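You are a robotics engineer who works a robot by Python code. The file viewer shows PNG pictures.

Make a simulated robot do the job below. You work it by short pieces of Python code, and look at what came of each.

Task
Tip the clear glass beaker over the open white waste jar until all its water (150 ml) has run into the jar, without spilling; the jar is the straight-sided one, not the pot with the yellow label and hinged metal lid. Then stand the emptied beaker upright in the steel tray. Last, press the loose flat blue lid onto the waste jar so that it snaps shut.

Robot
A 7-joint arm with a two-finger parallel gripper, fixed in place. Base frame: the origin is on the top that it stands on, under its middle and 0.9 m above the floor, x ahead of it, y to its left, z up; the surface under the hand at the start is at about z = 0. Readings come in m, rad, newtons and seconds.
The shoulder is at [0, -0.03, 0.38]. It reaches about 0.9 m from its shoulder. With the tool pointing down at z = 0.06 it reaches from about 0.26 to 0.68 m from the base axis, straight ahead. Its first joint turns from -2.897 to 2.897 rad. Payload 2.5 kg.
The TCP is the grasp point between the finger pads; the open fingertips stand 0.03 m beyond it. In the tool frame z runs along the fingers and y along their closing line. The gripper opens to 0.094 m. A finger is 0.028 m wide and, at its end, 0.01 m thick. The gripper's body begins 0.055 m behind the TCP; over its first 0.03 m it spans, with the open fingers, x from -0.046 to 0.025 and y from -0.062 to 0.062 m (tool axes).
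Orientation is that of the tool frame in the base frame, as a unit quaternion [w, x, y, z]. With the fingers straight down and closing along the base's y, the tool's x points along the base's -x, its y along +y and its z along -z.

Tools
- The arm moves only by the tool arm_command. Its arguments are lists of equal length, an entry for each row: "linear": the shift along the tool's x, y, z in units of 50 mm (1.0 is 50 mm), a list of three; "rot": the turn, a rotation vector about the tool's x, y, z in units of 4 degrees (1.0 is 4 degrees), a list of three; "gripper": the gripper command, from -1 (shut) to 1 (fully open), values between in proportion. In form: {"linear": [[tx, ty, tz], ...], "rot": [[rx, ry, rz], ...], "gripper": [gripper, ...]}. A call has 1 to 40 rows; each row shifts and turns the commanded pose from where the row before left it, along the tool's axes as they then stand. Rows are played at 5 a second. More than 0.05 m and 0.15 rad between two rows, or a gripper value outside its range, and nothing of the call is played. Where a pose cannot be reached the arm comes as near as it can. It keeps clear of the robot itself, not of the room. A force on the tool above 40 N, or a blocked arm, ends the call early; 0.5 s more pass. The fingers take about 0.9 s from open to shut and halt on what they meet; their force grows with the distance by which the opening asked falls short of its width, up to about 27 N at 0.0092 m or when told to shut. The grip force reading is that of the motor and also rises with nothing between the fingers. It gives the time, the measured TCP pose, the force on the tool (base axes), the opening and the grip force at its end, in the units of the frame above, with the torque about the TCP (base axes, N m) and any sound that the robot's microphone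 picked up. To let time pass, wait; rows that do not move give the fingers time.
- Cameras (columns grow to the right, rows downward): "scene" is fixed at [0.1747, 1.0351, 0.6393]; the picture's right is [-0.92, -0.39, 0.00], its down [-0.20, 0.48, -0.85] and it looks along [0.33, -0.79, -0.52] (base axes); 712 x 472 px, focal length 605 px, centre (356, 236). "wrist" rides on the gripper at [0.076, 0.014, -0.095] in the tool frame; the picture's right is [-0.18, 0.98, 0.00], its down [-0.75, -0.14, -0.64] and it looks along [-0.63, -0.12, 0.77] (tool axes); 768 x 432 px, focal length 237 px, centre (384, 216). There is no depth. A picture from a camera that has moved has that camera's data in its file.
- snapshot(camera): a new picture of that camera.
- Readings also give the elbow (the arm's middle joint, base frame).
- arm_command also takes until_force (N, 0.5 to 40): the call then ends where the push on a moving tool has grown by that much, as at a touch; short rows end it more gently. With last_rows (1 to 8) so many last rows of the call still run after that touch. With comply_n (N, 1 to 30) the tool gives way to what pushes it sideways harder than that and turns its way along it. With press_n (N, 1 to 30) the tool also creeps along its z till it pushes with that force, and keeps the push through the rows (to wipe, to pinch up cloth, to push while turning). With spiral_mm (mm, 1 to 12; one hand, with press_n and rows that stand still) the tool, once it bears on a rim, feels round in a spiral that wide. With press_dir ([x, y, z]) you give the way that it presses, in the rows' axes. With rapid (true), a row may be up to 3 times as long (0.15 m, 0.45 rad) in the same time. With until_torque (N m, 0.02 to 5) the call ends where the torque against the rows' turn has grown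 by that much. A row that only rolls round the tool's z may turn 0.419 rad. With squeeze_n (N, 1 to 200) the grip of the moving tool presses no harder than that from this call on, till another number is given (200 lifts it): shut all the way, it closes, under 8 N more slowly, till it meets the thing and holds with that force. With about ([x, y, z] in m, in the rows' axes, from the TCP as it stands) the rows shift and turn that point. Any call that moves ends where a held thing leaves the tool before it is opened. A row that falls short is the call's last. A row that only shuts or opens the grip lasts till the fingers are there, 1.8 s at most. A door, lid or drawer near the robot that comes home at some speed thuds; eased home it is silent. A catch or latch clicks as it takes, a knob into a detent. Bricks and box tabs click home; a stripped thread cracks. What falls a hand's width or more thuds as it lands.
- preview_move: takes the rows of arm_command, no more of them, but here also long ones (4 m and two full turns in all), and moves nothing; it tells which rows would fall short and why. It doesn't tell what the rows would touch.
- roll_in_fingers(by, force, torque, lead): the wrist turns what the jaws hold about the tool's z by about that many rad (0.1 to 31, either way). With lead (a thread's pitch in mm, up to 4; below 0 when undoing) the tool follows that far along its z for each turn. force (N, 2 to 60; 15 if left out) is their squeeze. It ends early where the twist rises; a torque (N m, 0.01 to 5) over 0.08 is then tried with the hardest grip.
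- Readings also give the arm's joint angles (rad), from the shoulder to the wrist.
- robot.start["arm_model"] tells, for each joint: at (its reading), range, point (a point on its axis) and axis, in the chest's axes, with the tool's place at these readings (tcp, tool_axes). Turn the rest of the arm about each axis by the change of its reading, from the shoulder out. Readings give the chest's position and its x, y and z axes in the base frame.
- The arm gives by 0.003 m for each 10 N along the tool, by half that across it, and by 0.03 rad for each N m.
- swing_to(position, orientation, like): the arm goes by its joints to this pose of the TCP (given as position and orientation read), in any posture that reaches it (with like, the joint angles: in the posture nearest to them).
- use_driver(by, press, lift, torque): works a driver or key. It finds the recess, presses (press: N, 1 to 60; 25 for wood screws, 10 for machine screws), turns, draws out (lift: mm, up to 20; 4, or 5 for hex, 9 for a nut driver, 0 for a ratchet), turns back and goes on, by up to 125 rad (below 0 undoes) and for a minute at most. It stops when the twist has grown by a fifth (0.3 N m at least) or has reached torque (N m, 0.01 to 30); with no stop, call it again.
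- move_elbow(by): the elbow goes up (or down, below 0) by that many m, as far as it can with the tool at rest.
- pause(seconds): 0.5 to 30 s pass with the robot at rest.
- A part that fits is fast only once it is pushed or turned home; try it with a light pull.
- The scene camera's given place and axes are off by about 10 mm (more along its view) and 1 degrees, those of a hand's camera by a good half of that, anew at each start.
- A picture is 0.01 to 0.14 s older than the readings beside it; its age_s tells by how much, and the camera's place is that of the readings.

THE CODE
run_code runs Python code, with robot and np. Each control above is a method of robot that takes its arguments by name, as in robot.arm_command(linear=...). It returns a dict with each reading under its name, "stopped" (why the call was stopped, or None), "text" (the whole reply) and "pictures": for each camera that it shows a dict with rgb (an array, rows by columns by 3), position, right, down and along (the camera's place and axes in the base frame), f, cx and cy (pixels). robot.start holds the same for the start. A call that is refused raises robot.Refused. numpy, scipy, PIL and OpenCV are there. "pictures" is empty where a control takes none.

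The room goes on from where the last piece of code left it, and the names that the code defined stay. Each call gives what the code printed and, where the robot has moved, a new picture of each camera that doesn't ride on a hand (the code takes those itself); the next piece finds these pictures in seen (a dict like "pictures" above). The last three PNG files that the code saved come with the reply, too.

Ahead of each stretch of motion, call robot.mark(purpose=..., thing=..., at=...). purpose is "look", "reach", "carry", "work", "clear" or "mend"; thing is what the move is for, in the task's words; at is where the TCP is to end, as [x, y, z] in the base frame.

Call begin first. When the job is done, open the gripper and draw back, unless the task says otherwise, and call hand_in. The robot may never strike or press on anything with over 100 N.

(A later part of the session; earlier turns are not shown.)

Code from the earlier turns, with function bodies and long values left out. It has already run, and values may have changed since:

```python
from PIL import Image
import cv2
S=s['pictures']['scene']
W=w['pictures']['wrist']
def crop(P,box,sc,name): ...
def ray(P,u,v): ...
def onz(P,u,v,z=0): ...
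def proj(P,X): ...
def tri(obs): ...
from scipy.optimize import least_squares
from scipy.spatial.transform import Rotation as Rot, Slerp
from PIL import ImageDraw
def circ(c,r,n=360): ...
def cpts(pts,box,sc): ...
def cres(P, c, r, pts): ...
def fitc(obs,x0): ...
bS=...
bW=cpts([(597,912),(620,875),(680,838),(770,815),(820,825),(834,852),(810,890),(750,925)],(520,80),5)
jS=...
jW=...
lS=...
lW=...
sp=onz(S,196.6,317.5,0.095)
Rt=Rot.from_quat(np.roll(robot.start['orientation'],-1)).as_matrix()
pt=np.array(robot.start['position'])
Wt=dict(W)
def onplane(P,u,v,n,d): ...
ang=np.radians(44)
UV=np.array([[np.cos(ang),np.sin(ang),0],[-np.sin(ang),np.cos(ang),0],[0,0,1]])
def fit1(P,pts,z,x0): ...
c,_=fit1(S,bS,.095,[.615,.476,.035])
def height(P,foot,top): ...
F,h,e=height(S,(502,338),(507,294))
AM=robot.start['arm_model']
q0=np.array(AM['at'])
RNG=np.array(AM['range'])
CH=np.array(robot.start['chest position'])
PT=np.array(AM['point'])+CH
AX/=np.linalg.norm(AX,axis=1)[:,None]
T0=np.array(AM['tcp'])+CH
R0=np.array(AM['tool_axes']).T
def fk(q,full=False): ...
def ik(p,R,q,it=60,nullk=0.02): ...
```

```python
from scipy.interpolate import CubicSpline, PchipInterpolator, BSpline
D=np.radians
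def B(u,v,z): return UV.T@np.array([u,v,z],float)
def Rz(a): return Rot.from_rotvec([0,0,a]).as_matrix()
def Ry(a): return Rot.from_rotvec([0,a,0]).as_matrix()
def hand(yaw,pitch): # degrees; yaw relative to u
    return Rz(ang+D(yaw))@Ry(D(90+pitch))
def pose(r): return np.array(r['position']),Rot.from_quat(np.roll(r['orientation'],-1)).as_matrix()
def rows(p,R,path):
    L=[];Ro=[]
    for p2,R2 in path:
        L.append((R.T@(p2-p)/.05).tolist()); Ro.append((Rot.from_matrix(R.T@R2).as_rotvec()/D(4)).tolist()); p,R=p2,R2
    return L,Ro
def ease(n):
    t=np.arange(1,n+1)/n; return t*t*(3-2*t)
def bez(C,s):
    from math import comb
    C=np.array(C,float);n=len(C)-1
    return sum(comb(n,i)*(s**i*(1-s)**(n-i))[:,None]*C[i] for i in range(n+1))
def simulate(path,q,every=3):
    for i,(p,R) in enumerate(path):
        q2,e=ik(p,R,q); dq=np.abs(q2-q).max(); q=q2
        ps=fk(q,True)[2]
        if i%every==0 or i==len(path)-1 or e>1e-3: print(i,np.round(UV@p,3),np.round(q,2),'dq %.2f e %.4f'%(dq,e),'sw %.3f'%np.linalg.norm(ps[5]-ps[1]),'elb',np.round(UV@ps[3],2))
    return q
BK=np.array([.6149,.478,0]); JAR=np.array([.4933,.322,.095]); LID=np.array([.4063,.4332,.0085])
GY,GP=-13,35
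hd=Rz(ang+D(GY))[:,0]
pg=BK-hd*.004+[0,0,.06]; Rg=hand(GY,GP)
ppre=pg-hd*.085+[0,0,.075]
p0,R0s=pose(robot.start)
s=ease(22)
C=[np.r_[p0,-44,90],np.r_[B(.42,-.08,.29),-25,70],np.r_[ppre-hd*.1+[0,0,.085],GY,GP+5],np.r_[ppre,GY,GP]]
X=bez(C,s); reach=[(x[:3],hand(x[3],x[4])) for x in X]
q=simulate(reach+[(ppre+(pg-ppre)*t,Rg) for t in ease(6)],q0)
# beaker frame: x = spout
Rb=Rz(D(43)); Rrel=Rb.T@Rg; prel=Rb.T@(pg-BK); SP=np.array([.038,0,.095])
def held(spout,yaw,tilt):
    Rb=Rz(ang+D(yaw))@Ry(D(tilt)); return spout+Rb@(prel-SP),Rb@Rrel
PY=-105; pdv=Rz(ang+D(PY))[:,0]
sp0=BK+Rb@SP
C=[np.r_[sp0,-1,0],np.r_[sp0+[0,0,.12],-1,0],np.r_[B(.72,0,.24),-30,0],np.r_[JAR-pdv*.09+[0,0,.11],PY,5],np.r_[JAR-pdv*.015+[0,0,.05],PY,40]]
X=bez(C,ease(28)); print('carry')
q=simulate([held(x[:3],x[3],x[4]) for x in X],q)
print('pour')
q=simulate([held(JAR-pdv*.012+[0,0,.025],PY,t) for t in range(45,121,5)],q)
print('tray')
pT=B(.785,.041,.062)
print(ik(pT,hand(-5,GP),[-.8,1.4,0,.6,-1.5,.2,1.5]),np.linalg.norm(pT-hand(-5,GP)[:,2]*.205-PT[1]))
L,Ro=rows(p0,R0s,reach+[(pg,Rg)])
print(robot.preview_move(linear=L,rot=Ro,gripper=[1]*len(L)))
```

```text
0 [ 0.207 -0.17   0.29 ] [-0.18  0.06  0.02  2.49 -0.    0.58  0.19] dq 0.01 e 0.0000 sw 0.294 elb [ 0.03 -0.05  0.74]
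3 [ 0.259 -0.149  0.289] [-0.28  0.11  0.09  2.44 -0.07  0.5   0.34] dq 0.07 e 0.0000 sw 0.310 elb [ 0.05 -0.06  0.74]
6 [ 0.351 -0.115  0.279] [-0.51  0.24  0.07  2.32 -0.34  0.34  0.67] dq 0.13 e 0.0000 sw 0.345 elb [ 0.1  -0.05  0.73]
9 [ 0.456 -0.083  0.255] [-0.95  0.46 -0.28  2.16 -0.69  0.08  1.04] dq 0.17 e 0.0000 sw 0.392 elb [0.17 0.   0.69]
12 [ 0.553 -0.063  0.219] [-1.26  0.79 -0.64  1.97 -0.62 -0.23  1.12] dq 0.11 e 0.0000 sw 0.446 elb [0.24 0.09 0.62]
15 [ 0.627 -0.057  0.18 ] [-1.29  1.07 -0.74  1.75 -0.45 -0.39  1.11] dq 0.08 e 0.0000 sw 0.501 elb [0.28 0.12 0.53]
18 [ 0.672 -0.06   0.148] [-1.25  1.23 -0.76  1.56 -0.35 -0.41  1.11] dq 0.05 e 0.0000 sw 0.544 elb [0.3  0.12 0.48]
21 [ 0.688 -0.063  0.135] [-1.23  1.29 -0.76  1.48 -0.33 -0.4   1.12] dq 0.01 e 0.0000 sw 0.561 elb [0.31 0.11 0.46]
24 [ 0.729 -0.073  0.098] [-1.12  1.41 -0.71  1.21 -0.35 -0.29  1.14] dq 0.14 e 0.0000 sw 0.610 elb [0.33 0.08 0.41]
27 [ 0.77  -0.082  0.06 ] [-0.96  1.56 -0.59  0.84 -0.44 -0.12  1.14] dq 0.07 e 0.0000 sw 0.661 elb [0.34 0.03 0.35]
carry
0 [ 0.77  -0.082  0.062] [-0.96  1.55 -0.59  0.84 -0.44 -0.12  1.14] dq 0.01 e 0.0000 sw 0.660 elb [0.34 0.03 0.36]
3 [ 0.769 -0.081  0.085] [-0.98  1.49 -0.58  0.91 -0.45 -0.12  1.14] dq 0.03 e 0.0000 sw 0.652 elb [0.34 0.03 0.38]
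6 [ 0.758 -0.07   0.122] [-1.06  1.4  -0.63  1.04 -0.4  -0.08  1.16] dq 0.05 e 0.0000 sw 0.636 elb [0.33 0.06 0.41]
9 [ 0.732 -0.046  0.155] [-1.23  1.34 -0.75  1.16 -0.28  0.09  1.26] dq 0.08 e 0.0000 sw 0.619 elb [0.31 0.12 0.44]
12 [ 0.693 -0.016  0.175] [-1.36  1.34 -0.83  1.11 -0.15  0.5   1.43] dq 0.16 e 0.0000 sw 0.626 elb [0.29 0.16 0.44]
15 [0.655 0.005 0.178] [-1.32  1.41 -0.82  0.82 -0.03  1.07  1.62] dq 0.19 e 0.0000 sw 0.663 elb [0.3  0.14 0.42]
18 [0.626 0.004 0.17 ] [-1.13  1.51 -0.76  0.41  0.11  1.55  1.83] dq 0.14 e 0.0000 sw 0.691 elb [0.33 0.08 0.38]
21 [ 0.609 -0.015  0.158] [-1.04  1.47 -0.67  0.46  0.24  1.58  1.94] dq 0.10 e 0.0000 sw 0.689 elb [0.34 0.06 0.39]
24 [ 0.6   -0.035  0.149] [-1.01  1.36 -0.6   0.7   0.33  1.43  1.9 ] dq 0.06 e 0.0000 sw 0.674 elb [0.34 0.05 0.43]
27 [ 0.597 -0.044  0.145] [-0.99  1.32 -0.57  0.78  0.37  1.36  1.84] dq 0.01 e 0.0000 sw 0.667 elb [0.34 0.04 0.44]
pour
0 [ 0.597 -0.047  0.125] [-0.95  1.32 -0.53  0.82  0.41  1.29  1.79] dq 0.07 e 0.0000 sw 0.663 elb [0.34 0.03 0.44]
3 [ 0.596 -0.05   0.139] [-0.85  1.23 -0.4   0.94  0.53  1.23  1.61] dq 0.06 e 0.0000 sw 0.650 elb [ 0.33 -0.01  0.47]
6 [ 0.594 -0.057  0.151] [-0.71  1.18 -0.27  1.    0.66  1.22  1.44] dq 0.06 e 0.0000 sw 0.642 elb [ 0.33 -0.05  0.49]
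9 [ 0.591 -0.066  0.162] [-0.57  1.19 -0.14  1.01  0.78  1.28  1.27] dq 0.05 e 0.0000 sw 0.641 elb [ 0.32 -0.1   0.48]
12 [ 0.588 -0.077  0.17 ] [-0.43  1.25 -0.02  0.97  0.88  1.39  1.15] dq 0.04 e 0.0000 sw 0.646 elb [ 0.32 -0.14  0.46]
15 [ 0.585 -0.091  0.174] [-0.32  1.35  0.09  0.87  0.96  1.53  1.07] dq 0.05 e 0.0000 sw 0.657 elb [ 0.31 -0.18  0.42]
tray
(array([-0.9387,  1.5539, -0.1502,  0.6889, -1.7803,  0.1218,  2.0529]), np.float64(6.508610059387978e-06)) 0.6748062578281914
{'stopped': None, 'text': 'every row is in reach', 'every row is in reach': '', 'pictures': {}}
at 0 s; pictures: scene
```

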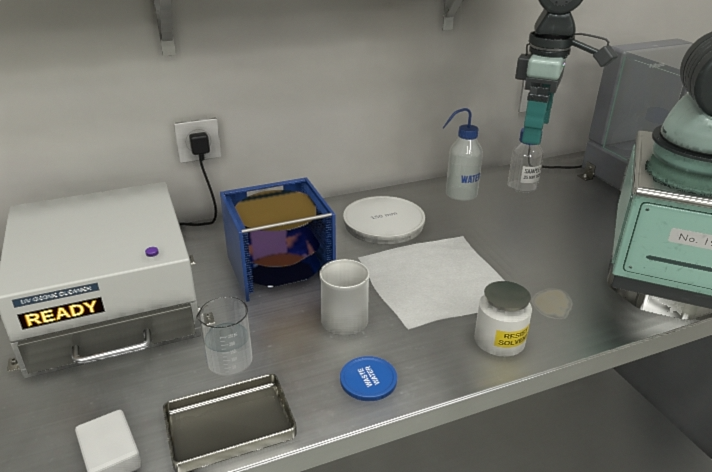

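```python
def boxp(x,y,z,n=6): return np.array(np.meshgrid(np.linspace(*x,n),np.linspace(*y,n),np.linspace(*z,n))).reshape(3,-1).T
def handpts(w):
    return dict(fing=np.vstack([boxp((-.014,.014),(s*w/2,s*(w/2+.01)),(.005,.03)) for s in(1,-1)]+[boxp((-.014,.014),(s*w/2,s*(w/2+.018)),(-.055,.008)) for s in(1,-1)]),
      body=np.vstack([boxp((-.046,.027),(-.062,.062),(-.12,-.055),9),boxp((-.036,.036),(-.036,.036),(-.17,-.12)),boxp((-.042,.042),(-.05,.05),(-.245,-.17))]),
      cam=np.vstack([boxp((.066,.105),(-.003,.034),(-.122,-.085)),boxp((.035,.095),(.005,.02),(-.142,-.115))]))
bkp=np.vstack([circ([0,0,z],.035,36) for z in np.linspace(0,.095,20)]+[SP[None]])
def sdcyl(X,c,r,h):
    a=np.hypot(X[:,0]-c[0],X[:,1]-c[1])-r;b=X[:,2]-h
    return np.where((a<0)&(b<0),np.maximum(a,b),np.hypot(np.maximum(a,0),np.maximum(b,0)))
def sdbox(X,lo,hi):
    Y=X@UV.T; d=np.maximum(np.array(lo)-Y,Y-np.array(hi)); return np.linalg.norm(np.maximum(d,0),axis=1)+np.minimum(d.max(1),0)
OB=dict(jar=lambda X:sdcyl(X,JAR,.04,.096),pot=lambda X:sdcyl(X,B(.36,.022,0),.045,.1),lid=lambda X:sdcyl(X,LID,.042,.009),
 cas=lambda X:sdbox(X,(.545,-.38,0),(.72,-.215,.145)),uvc=lambda X:np.minimum(sdbox(X,(.8,-.44,0),(1.06,-.158,.146)),sdbox(X,(.87,-.2,0),(1,-.12,.045))),
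 tray=lambda X:np.min([sdbox(X,(.72,-.012,0),(.724,.094,.024)),sdbox(X,(.872,-.012,0),(.876,.094,.024)),sdbox(X,(.72,-.012,0),(.876,-.008,.024)),sdbox(X,(.72,.09,0),(.876,.094,.024))],0),table=lambda X:X[:,2])
def clear(path,w=.094,beaker=False,extra={},lim=.04):
    hp=handpts(w)
    if beaker: hp['bk']=(bkp-prel)@Rrel
    for on,f in {**OB,**extra}.items():
        for hn,H in hp.items():
            d=[f(H@R.T+p).min() for p,R in path]
            if min(d)<lim: print('  ',hn,on,'%.3f at %d'%(min(d),np.argmin(d)))
path=reach+[(ppre+(pg-ppre)*t,Rg) for t in ease(8)]
print('reach');clear(path,extra=dict(bk=lambda X:sdcyl(X,BK,.035,.095)))
C=[np.r_[sp0,-1,0],np.r_[sp0+[0,0,.11],-1,0],np.r_[B(.72,-.02,.25),-20,0],np.r_[JAR-pdv*.05+[0,0,.12],PY+10,12],np.r_[JAR-pdv*.015+[0,0,.05],PY,40]]
carry=[held(x[:3],x[3],x[4]) for x in bez(C,ease(30))]
print('carry');clear(carry,.07,True)
qg=simulate(path,q0,50); q=simulate(carry,qg)
pour=[held(JAR-pdv*.012+[0,0,.025],PY,t) for t in range(55,121,10)]
print('pour');clear(pour,.07,True)
allp=reach[2::3]+[(pg,Rg)]+carry[2::3]+pour+pour[::-3]+carry[-1:12:-5]+[(pT+[0,0,.06],hand(-5,GP)),(pT,hand(-5,GP))]
L,Ro=rows(p0,R0s,allp); print(len(L),robot.preview_move(linear=L,rot=Ro,gripper=[1]*len(L))['text'])
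L,Ro=rows(p0,R0s,reach); print(np.linalg.norm(L,axis=1).max(),np.linalg.norm(Ro,axis=1).max())
```

```text
reach
   body jar 0.023 at 29
   cam jar 0.028 at 26
   cam lid 0.033 at 29
   fing uvc 0.017 at 29
   fing tray 0.020 at 29
   fing table 0.031 at 29
   cam table 0.023 at 29
   fing bk 0.012 at 27
   body bk 0.010 at 29
carry
   fing jar 0.023 at 29
   body jar 0.024 at 0
   cam jar 0.031 at 0
   bk jar 0.015 at 29
   cam lid 0.034 at 0
   fing uvc 0.026 at 0
   fing tray 0.028 at 0
   bk tray 0.035 at 4
   fing table 0.033 at 0
   cam table 0.024 at 0
   bk table 0.001 at 0
0 [ 0.207 -0.17   0.29 ] [-0.18  0.06  0.02  2.49 -0.    0.58  0.19] dq 0.01 e 0.0000 sw 0.294 elb [ 0.03 -0.05  0.74]
29 [ 0.77  -0.082  0.06 ] [-0.96  1.56 -0.59  0.84 -0.44 -0.12  1.14] dq 0.04 e 0.0000 sw 0.661 elb [0.34 0.03 0.35]
0 [ 0.77  -0.082  0.061] [-0.96  1.56 -0.59  0.84 -0.44 -0.12  1.14] dq 0.00 e 0.0000 sw 0.661 elb [0.34 0.03 0.36]
3 [ 0.769 -0.081  0.08 ] [-0.97  1.5  -0.58  0.9  -0.45 -0.12  1.13] dq 0.03 e 0.0000 sw 0.654 elb [0.34 0.03 0.38]
6 [ 0.761 -0.075  0.113] [-1.03  1.41 -0.61  1.02 -0.43 -0.11  1.14] dq 0.05 e 0.0000 sw 0.639 elb [0.34 0.05 0.41]
9 [ 0.738 -0.06   0.148] [-1.15  1.33 -0.69  1.17 -0.34 -0.03  1.2 ] dq 0.05 e 0.0000 sw 0.617 elb [0.32 0.09 0.44]
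12 [ 0.701 -0.04   0.174] [-1.3   1.28 -0.78  1.24 -0.23  0.22  1.31] dq 0.11 e 0.0000 sw 0.605 elb [0.3  0.14 0.46]
15 [ 0.66  -0.022  0.185] [-1.36  1.27 -0.79  1.15 -0.12  0.65  1.45] dq 0.16 e 0.0000 sw 0.620 elb [0.29 0.15 0.46]
18 [ 0.626 -0.015  0.183] [-1.28  1.32 -0.76  0.93  0.02  1.1   1.61] dq 0.14 e 0.0000 sw 0.651 elb [0.31 0.13 0.45]
21 [ 0.607 -0.021  0.171] [-1.15  1.36 -0.7   0.74  0.16  1.37  1.77] dq 0.06 e 0.0000 sw 0.670 elb [0.32 0.09 0.43]
24 [ 0.599 -0.033  0.157] [-1.05  1.35 -0.63  0.72  0.28  1.41  1.85] dq 0.04 e 0.0000 sw 0.672 elb [0.33 0.06 0.43]
27 [ 0.597 -0.042  0.147] [-1.    1.33 -0.59  0.76  0.35  1.37  1.85] dq 0.02 e 0.0000 sw 0.668 elb [0.34 0.04 0.44]
29 [ 0.597 -0.044  0.145] [-0.99  1.32 -0.57  0.78  0.37  1.36  1.84] dq 0.00 e 0.0000 sw 0.667 elb [0.34 0.04 0.44]
pour
   fing jar 0.015 at 0
   bk jar 0.007 at 0
   body cas 0.027 at 6
34 every row is in reach
0.7572294971847696 1.289679867657487
at 0 s; pictures: scene
```

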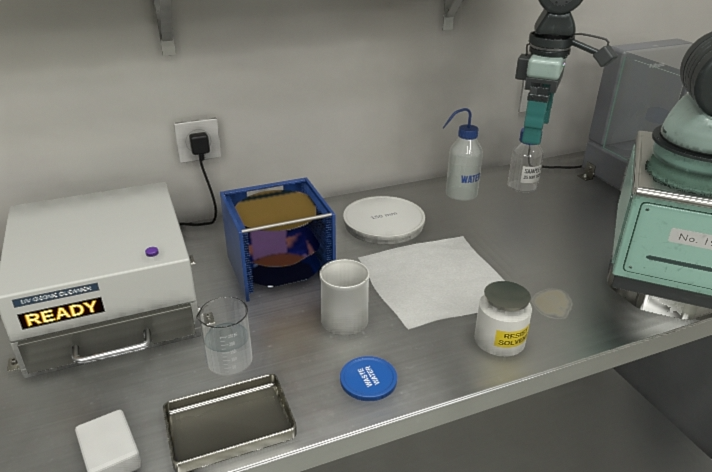

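```python
cur=robot.start; VIEWS=[(robot.start,W)]; SV=[(robot.start,S)]
def go(path,g,start=None,**kw):
    global cur,cmd
    p,R=start if start is not None else cmd
    L,Ro=rows(p,R,path); G=list(g) if np.ndim(g) else [g]*len(L)
    cur=robot.arm_command(linear=L,rot=Ro,gripper=[float(x) for x in G],**kw)
    cmd=path[-1]; pm,Rm=pose(cur)
    print(cur['text'].split('chest')[0].replace('\n','; '),'| stopped',cur['stopped'])
    print('   err mm',np.round((pm-cmd[0])*1e3,1),'deg',np.round(np.degrees(Rot.from_matrix(Rm@cmd[1].T).as_rotvec()),2))
    if cur['stopped']: cmd=(pm,Rm)
    return cur
def wshot(name=None):
    P=robot.snapshot(camera='wrist')['pictures']['wrist']; VIEWS.append((cur,P))
    SV.append((cur,robot.snapshot(camera='scene')['pictures']['scene']))
    if name: crop(P,(0,0,768,432),2,name)
    return P
cmd=(p0,R0s)
C=[np.r_[p0,-44,90],np.r_[B(.42,-.08,.29),-25,70],np.r_[ppre-hd*.1+[0,0,.085],GY,GP+5],np.r_[ppre,GY,GP]]
robot.mark(purpose='reach',thing='clear glass beaker',at=pg.tolist())
go([(x[:3],hand(x[3],x[4])) for x in bez(C,.6*ease(16))],1)
W1=wshot('a.png')
if not cur['stopped'] and np.linalg.norm(pose(cur)[0]-cmd[0])<.005:
    go([(x[:3],hand(x[3],x[4])) for x in bez(C,.6+.4*ease(10))],1)
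    W2=wshot('b.png')
```

```text
clock: 3.7; position: [0.4302, 0.3259, 0.2272]; orientation: [0.326, -0.208, 0.919, 0.074]; ft_force: [-0.4, 0.1, 0.3]; ft_torque: [-0.01, 0.03, -0.01]; width: 0.0942; finger_force: 0.0; joint angles: [-1.199, 0.714, -0.557, 2.004, -0.555, -0.164, 1.009]; elbow: [0.1148, 0.2094, 0.6388]; joints allow a turn about the tool's z of: [5.061, -5.585];  | stopped None
   err mm [-1.8 -0.5  0.9] deg [-0.05  0.17 -0.05]
clock: 6.0; position: [0.5363, 0.4322, 0.1348]; orientation: [0.443, -0.238, 0.856, 0.122]; ft_force: [-0.7, 0.5, -0.1]; ft_torque: [0.04, 0.0, 0.02]; width: 0.0942; finger_force: 0.0; joint angles: [-1.206, 1.26, -0.71, 1.485, -0.279, -0.379, 1.021]; elbow: [0.1483, 0.296, 0.4645]; joints allow a turn about the tool's z of: [5.061, -3.142];  | stopped None
   err mm [-2.3  0.  -0.2] deg [-0.26  0.2   0.02]
at 6 s; pictures: scene, a.png, b.png
```

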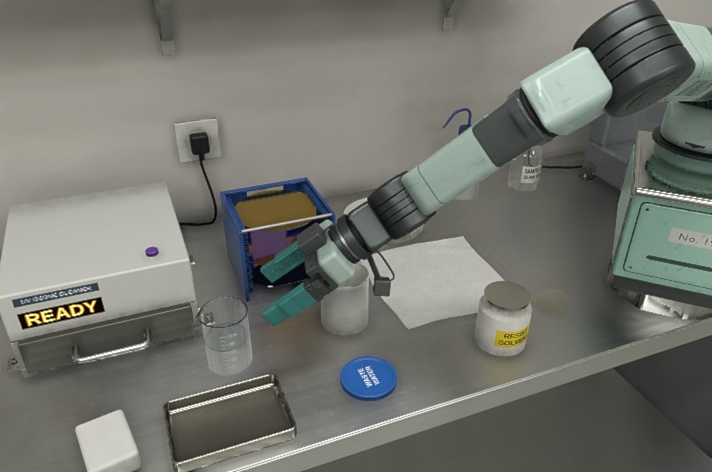

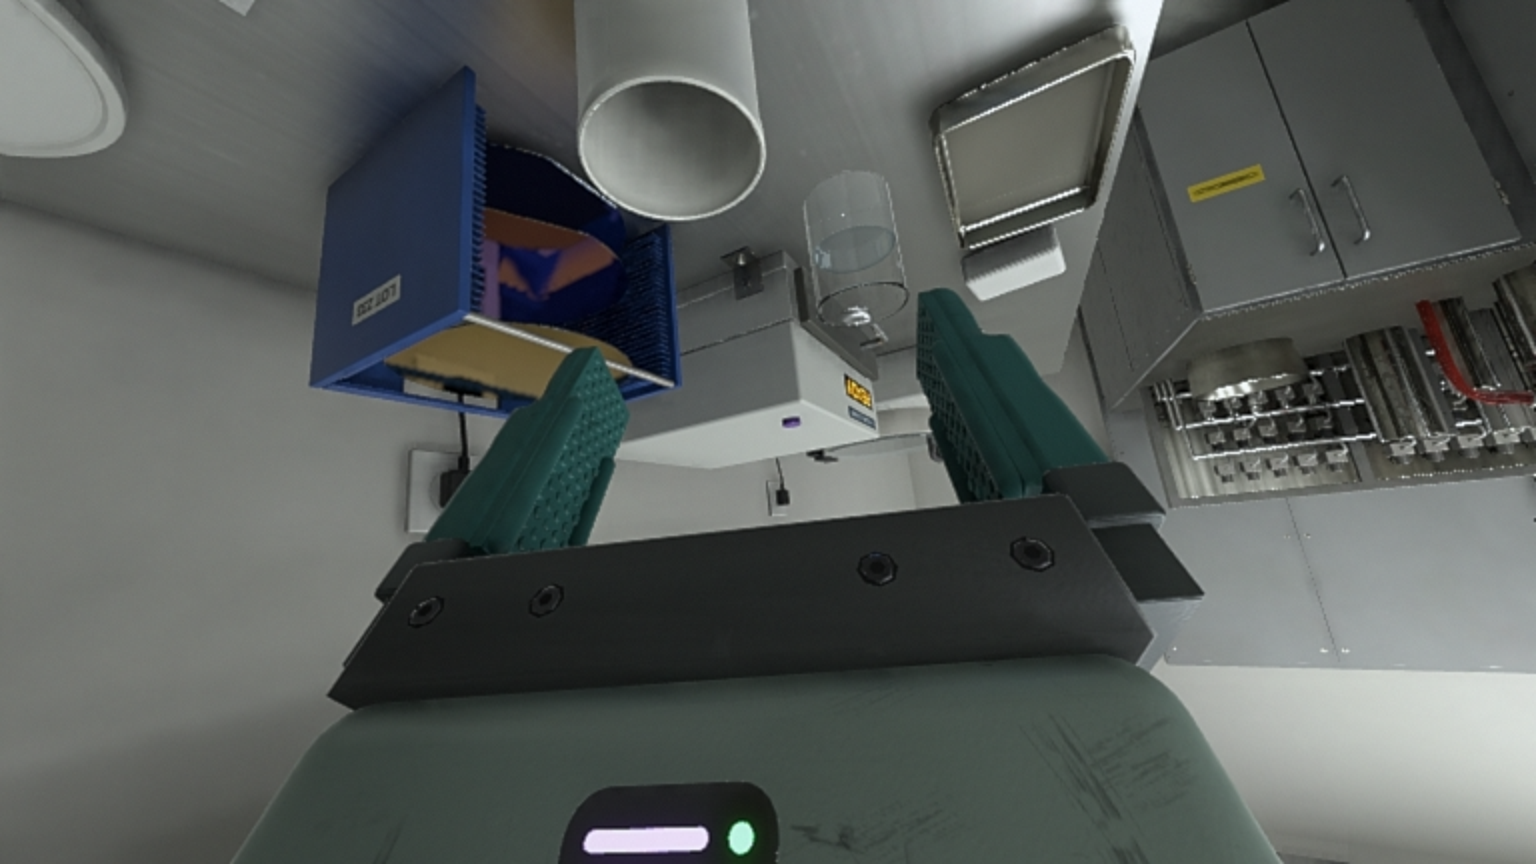

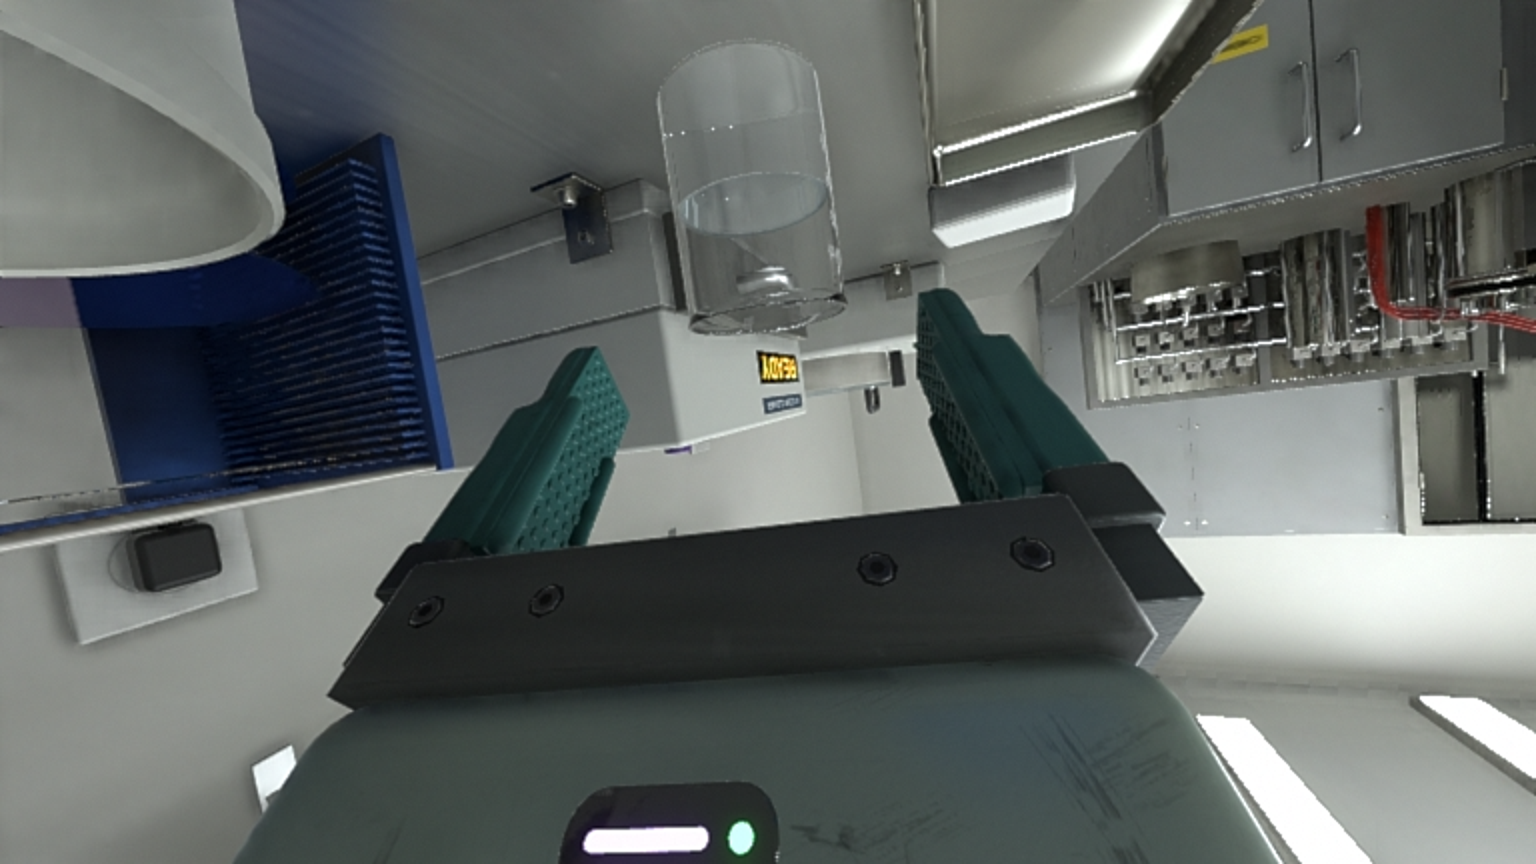

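```python
def over(P,box,sc,name,curves,pts=()):
    im=Image.fromarray(P['rgb']).crop(box); im=im.resize((int(im.width*sc),int(im.height*sc)),Image.BICUBIC); d=ImageDraw.Draw(im)
    for X in curves:
        X=np.atleast_2d(X); X=X[(X-P['position'])@P['along']>.005]
        for u,v in (proj(P,X)-box[:2])*sc: d.ellipse([u-1.2,v-1.2,u+1.2,v+1.2],fill=(255,0,0))
    for u,v in pts:
        u,v=(u-box[0])*sc,(v-box[1])*sc; d.ellipse([u-1.5,v-1.5,u+1.5,v+1.5],fill=(0,255,0))
    im.save(name)
cv=[circ(BK,.035,40),circ(BK+[0,0,.095],.035,40),circ(JAR,.0396,60),sp0]
over(W1,(140,0,590,230),3.5,'a.png',cv); over(W2,(170,0,600,250),3.5,'b.png',cv)
pm,Rm=pose(cur)
tips=np.array([[x,y,.03] for x in(-.014,.014) for y in(-.057,-.047,.047,.057)])
over(SV[-1][1],(130,170,410,380),5.5,'c.png',cv+[tips@Rm.T+pm,W2['position']])
```

```text
at 6 s; pictures: a.png, b.png, c.png
```

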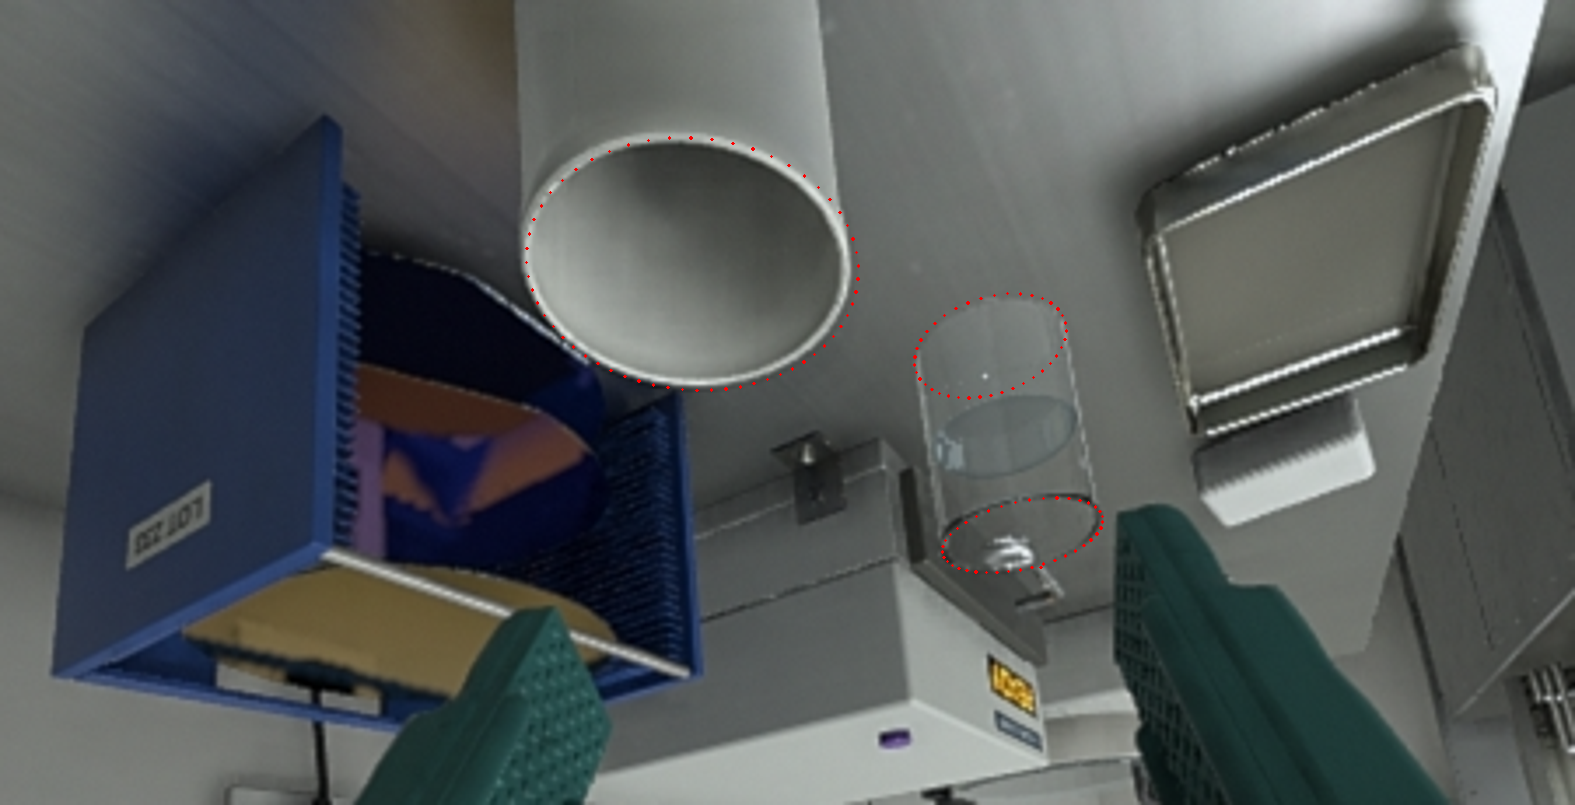

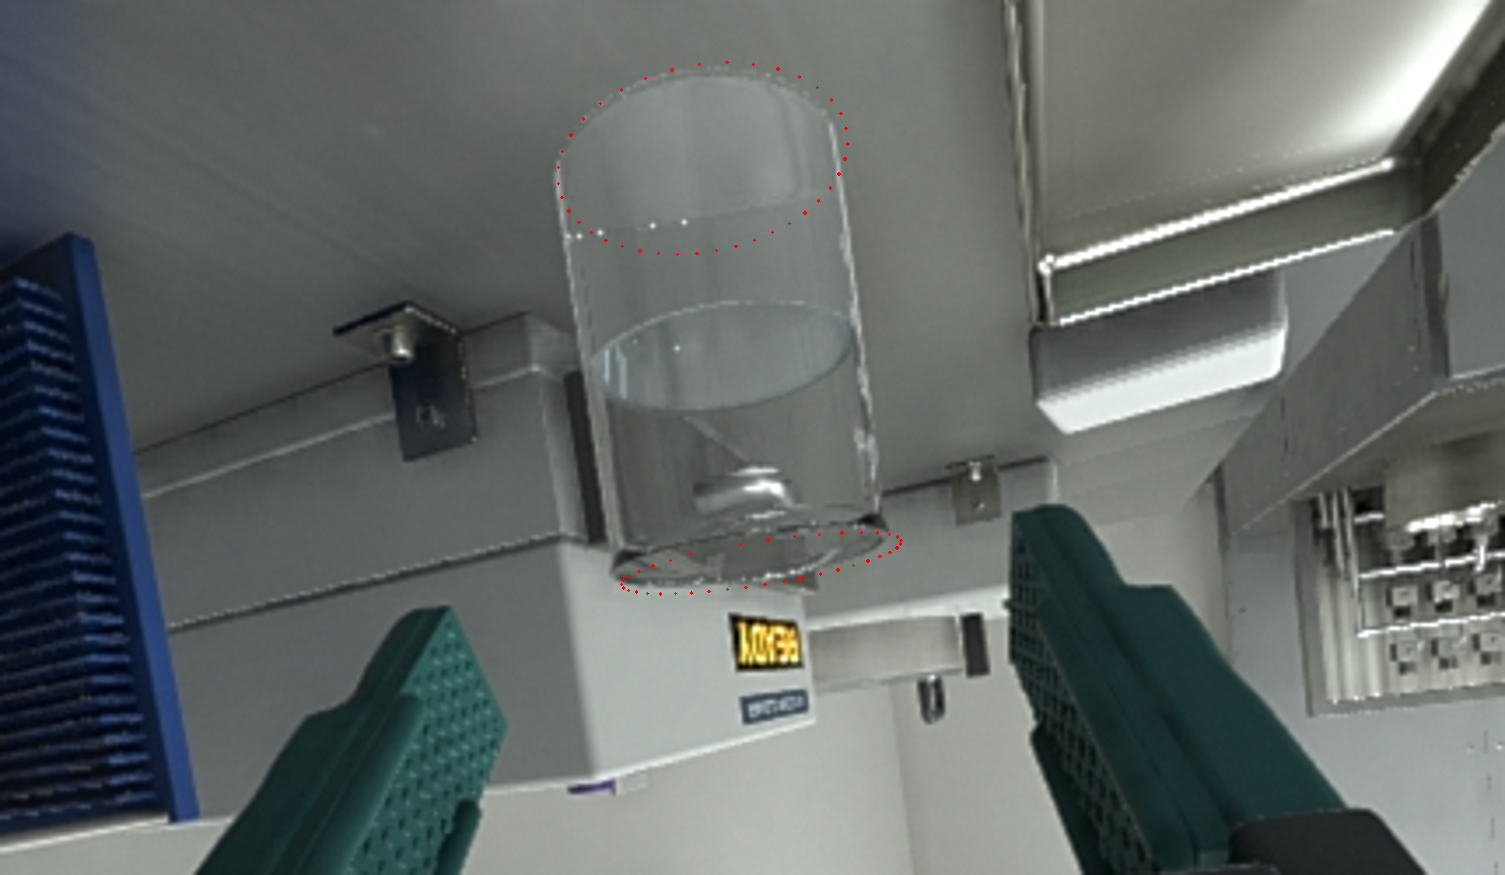

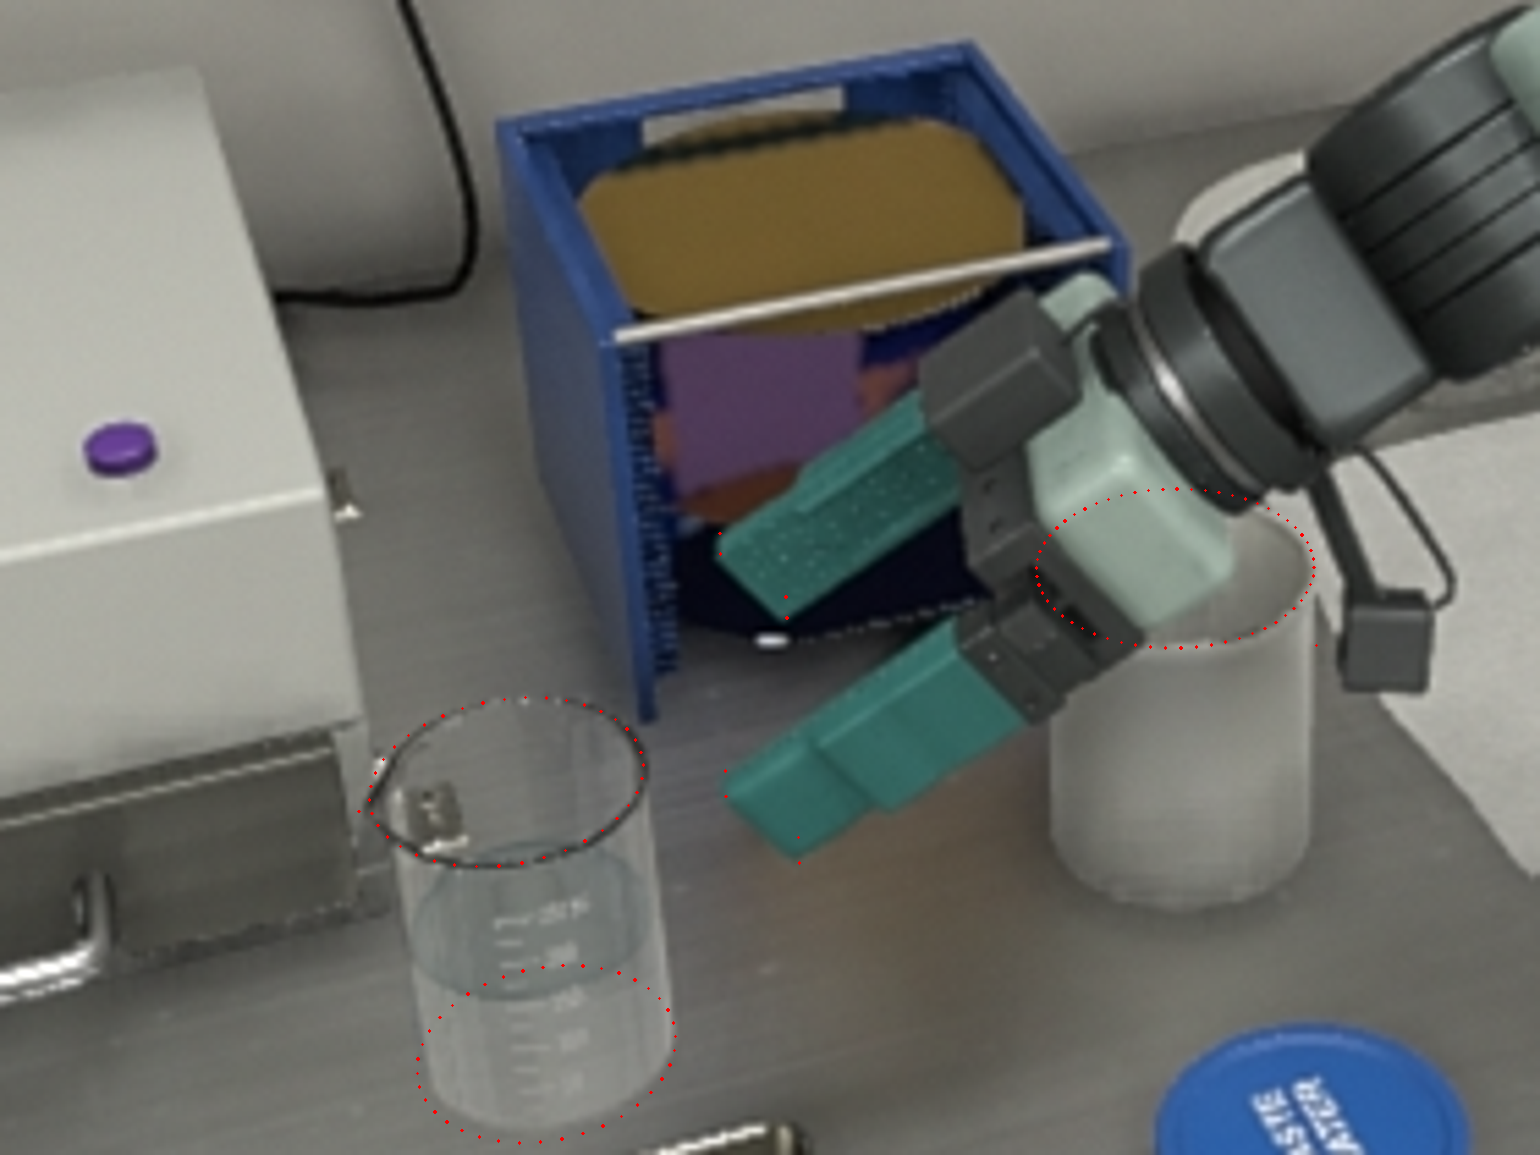

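```python
# views: key -> (picture, is_wrist)
VW={'S':(S,0),'W0':(W,1),'W1':(W1,1),'W2':(W2,1)}
ws=[]
for r,P in VIEWS:
    p_,R_=pose(r); ws.append(np.r_[R_.T@(P['position']-p_),R_.T@P['right'],R_.T@P['down'],R_.T@P['along']])
print(np.array(ws))
m=np.mean(ws,0); Wt.update(position=m[:3],right=m[3:6],down=m[6:9],along=m[9:]); VW['T']=(Wt,1)
def adj(P,x):
    M=np.array([P['right'],P['down'],P['along']]).T; M2=M@Rot.from_rotvec(x[3:6]).as_matrix()
    Q=dict(P); Q.update(position=P['position']+M@x[:3],right=M2[:,0],down=M2[:,1],along=M2[:,2]); return Q
cs=lambda *p:cpts(p,(130,170),5.5); c1=lambda *p:cpts(p,(140,0),3.5); c2=lambda *p:cpts(p,(170,0),3.5); c0=lambda *p:np.array(p)/2
FP=[dict(S=cs(121,447),W1=c1(895,740),W0=c0(1283,646)),
 dict(S=cs(600,345),W1=c1(703,678),W2=c2(199,818)),dict(S=cs(640,722),W1=c1(682,392),W2=c2(90,240)),
 dict(S=cs(1129,243),W1=c1(316,541)),dict(S=cs(972,41),W1=c1(52,676)),dict(S=cs(322,491),W1=c1(910,702),W2=c2(597,772)),
 dict(S=cs(433,803),W1=c1(808,458),W2=c2(399,352)),dict(S=cpts((869,679),(300,245),8),W0=cpts((240,272),(520,80),5)),dict(S=np.array([463.5,236.5]),W0=cpts((736,122),(190,130),4))]
KP=[('T',np.array(X),cpts(p,(190,130),4)) for X,p in [((.014,-.0471,.03),(433,173)),((-.014,-.0471,.03),(499,310)),((.014,.0471,.03),(1078,67)),((-.014,.0471,.03),(1075,235))]]
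KP+=[('S',Rm@[.014,-.0471,.03]+pm,cs(782,620)),('S',Rm@[-.014,-.0471,.03]+pm,cs(718,557))]
def cres(P,c,r,pts):
    pts=np.asarray(pts,float)
    def g(q):
        d=P['along']+np.outer((q[:,0]-P['cx'])/P['f'],P['right'])+np.outer((q[:,1]-P['cy'])/P['f'],P['down'])
        X=P['position']+d*((c[2]-P['position'][2])/d[:,2])[:,None]; return np.hypot(X[:,0]-c[0],X[:,1]-c[1])-r
    a=g(pts); return a/(np.hypot(g(pts+[.05,0])-a,g(pts+[0,.05])-a)/.05)
CI={'jar':([.4933,.322,.095,.0396],[('S',jS),('W0',jW),('W1',c1((521,255),(545,190),(610,144),(680,131),(760,150),(825,198),(853,265),(825,335),(760,377),(690,387),(610,367),(548,320))),('W2',c0((150,275),(230,258),(275,232),(285,210),(50,277)))]),
 'bk':([.615,.478,.095,.035],[('S',bS),('W0',bW),('W1',c1((943,540),(975,513),(1020,498),(1065,494),(1098,512),(1075,548)))]),
 'lid':([.4063,.4332,.0085,.0418],[('S',lS),('W0',lW)])}
def BA(verbose=True):
    global xs,xw
    X0=[tri([(VW[k][0],*v) for k,v in f.items()])[0] for f in FP]; keys=[k for k in VW if k[0]=='W']
    x0=np.r_[np.zeros(12+6*len(keys)),np.ravel([c[0] for c in CI.values()]),np.ravel(X0)]; o=12+6*len(keys)
    def f(x):
        V={k:adj(P,x[6*w:6*w+6]+(x[12+6*keys.index(k):18+6*keys.index(k)] if k in keys else 0)) for k,(P,w) in VW.items()}
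        r=[x[:3]/[.007,.007,.012],x[3:6]/.012,x[6:9]/.004,x[9:12]/.007,(x[12:o].reshape(-1,6)/[.0004,.0004,.0004,.001,.001,.001]).ravel()]
        for i,(c,obs) in enumerate(CI.values()):
            y=x[o+4*i:o+4+4*i]
            for k,p in obs: r.append(cres(V[k],y[:3],y[3],p)/.5*min(1,np.sqrt(12/len(p))))
        Xs=x[o+4*len(CI):].reshape(-1,3)
        for X,fp in zip(Xs,FP):
            for k,p in fp.items(): r.append((proj(V[k],X)-p)/.6)
        for k,X,p in KP: r.append((proj(V[k],X)-p)/.8)
        r.append(Xs[[2,7,8],2]/.002)
        return np.concatenate(r)
    R=least_squares(f,x0,x_scale=.01,loss='soft_l1'); x=R.x; sd=np.sqrt(np.diag(np.linalg.inv(R.jac.T@R.jac)))
    xs,xw=x[:6],x[6:12]
    print('rms',np.std(R.fun),'max',np.abs(R.fun).max(),'\nscene',xs,'\nwrist',xw,'+-',sd[6:12])
    out={}
    for i,k in enumerate(CI): out[k]=x[o+4*i:o+4+4*i]; print(k,out[k],'+-',sd[o+4*i:o+4+4*i])
    if verbose: print(x[o+4*len(CI):].reshape(-1,3)@UV.T)
    return out
E=BA()
Sa=adj(S,xs); W1a=adj(W1,xw); W2a=adj(W2,xw)
b=E['bk']; sp=onz(Sa,196.6,317.5,b[2]); print('spout',np.degrees(np.arctan2(*(sp[:2]-b[:2])[::-1])),np.linalg.norm(sp[:2]-b[:2]))
cv=[circ([b[0],b[1],0.002],.034,40),circ(b[:3],b[3],40),circ(E['jar'][:3],E['jar'][3],60),sp]
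over(W2a,(0,0,600,250),2.5,'b.png',cv); over(W1a,(385,70,475,180),10,'a.png',cv)
```

```text
[[ 0.0752  0.015  -0.0949 -0.1849  0.9827 -0.0005 -0.7559 -0.1426 -0.6391
  -0.6281 -0.1178  0.7692]
 [ 0.0753  0.0148 -0.0938 -0.1836  0.9831  0.0005 -0.7543 -0.1406 -0.6413
  -0.6303 -0.1182  0.7672]
 [ 0.0759  0.0141 -0.093  -0.1835  0.9831  0.0016 -0.7546 -0.1397 -0.6413
  -0.6302 -0.1189  0.7674]]
rms 0.7261378264586772 max 3.230559333865671 
scene [ 0.0042 -0.0071 -0.0079 -0.0048 -0.0036 -0.0102] 
wrist [ 0.0028  0.0015 -0.0009  0.0025 -0.0048 -0.0086] +- [0.0005 0.0005 0.0007 0.0028 0.0022 0.002 ]
jar [0.4911 0.3208 0.0962 0.0393] +- [0.0008 0.0005 0.0005 0.0002]
bk [0.6138 0.4769 0.0938 0.0348] +- [0.0011 0.0008 0.0007 0.0003]
lid [0.4033 0.4309 0.0085 0.0419] +- [0.001  0.0008 0.0009 0.0002]
[[ 0.8539 -0.1884  0.153 ]
 [ 0.7186 -0.2186  0.139 ]
 [ 0.7183 -0.2184 -0.0008]
 [ 0.5525 -0.221   0.139 ]
 [ 0.5558 -0.3772  0.1385]
 [ 0.8057 -0.1566  0.1461]
 [ 0.7866 -0.1902  0.0093]
 [ 0.4874 -0.0513  0.0009]
 [ 0.2575 -0.2762  0.0001]]
spout 43.17596348940981 0.03803322982248948
at 6 s; pictures: b.png, a.png
```

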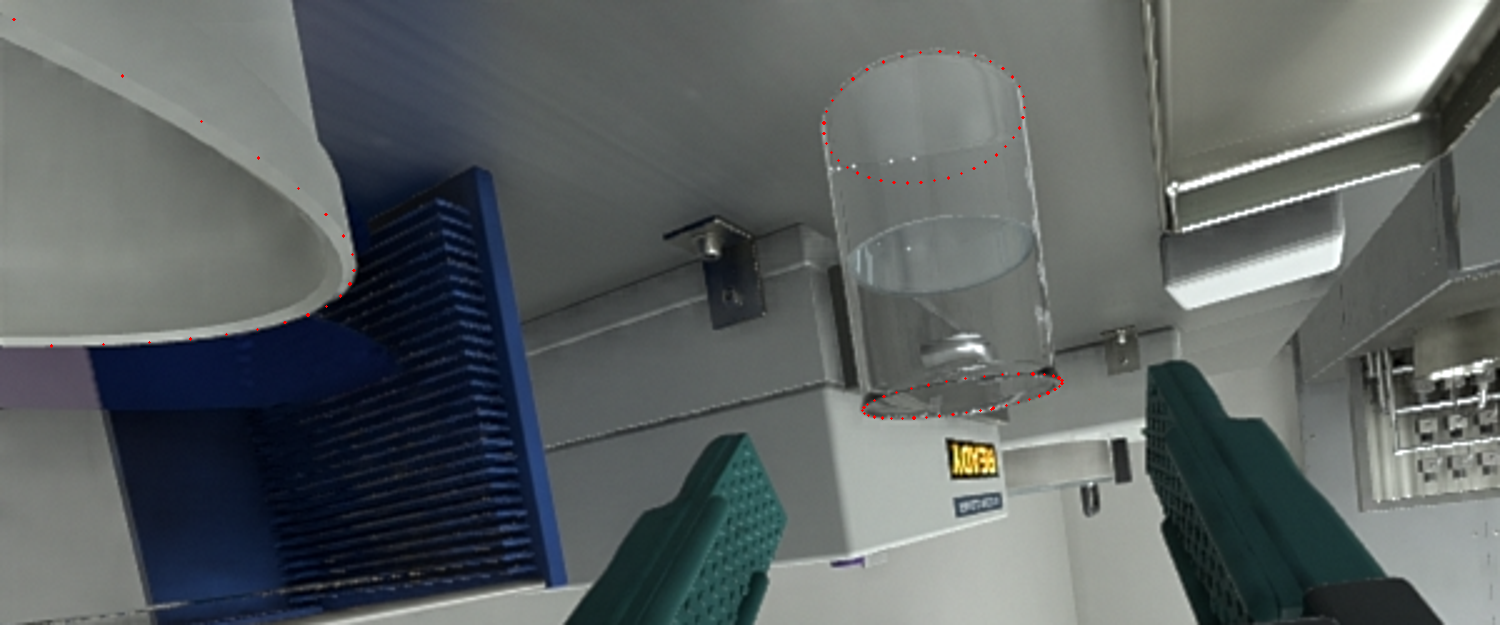

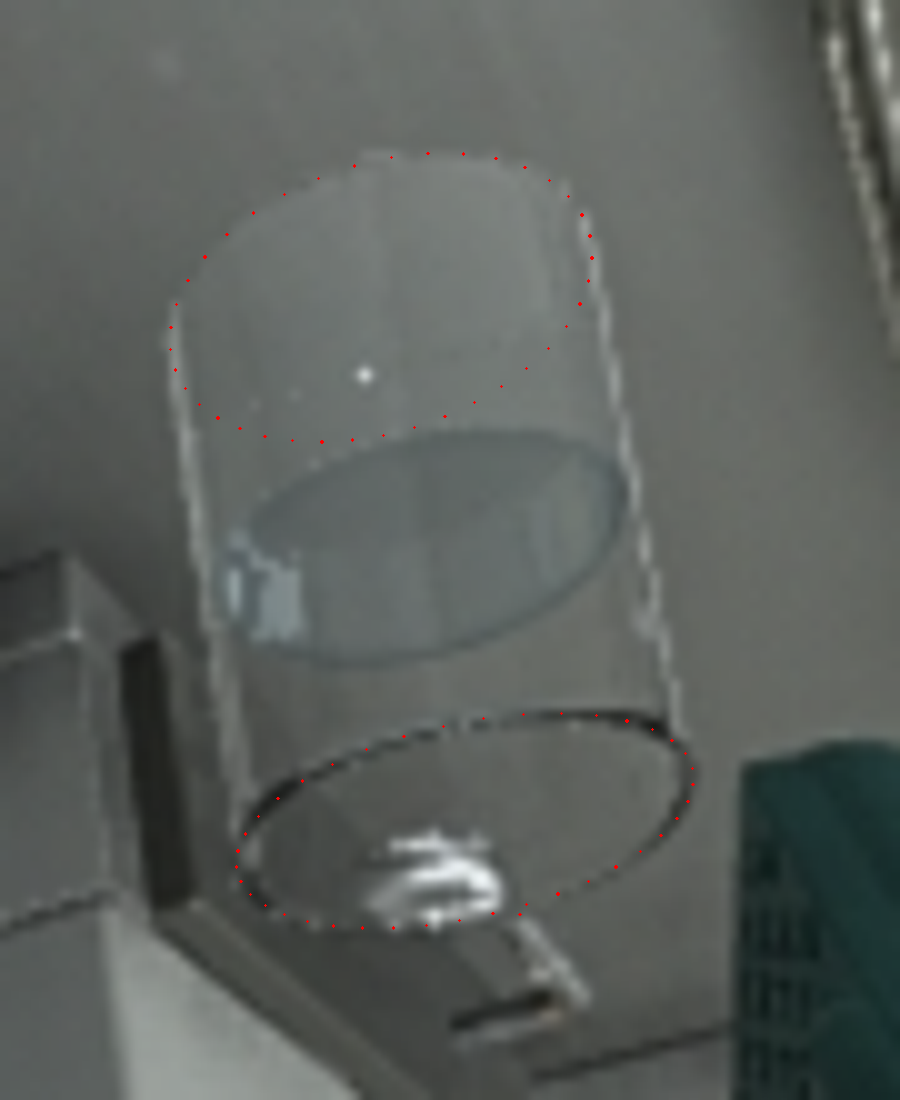

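```python
BK=np.array([.6138,.4769,0]); JAR=np.array([.4911,.3208,.096]); LID=np.array([.4033,.4309,.0085])
pg=BK-hd*.003+[0,0,.06]
robot.mark(purpose='reach',thing='clear glass beaker',at=pg.tolist())
go([(ppre+(pg+[.001,0,0]-ppre)*t,Rg) for t in ease(9)],1)
W3=wshot(); over(adj(W3,xw),(0,0,768,432),2,'a.png',cv); over(adj(SV[-1][1],xs),(130,230,410,440),5,'b.png',cv)
pm,Rm=pose(cur); print('beaker axis in tool',Rm.T@(BK+[0,0,pm[2]]-pm))
```

```text
clock: 8.1; position: [0.6119, 0.4748, 0.0598]; orientation: [0.442, -0.237, 0.856, 0.121]; ft_force: [0.3, -0.3, -0.5]; ft_torque: [0.02, -0.01, 0.01]; width: 0.0942; finger_force: 0.0; joint angles: [-0.948, 1.545, -0.553, 0.846, -0.356, -0.105, 1.018]; elbow: [0.2323, 0.2574, 0.3588]; joints allow a turn about the tool's z of: [5.236, -3.491];  | stopped None
   err mm [-0.3 -0.6 -0.2] deg [-0.33  0.29 -0.12]
beaker axis in tool [-0.0016  0.0008  0.0022]
at 8 s; pictures: scene, a.png, b.png
```

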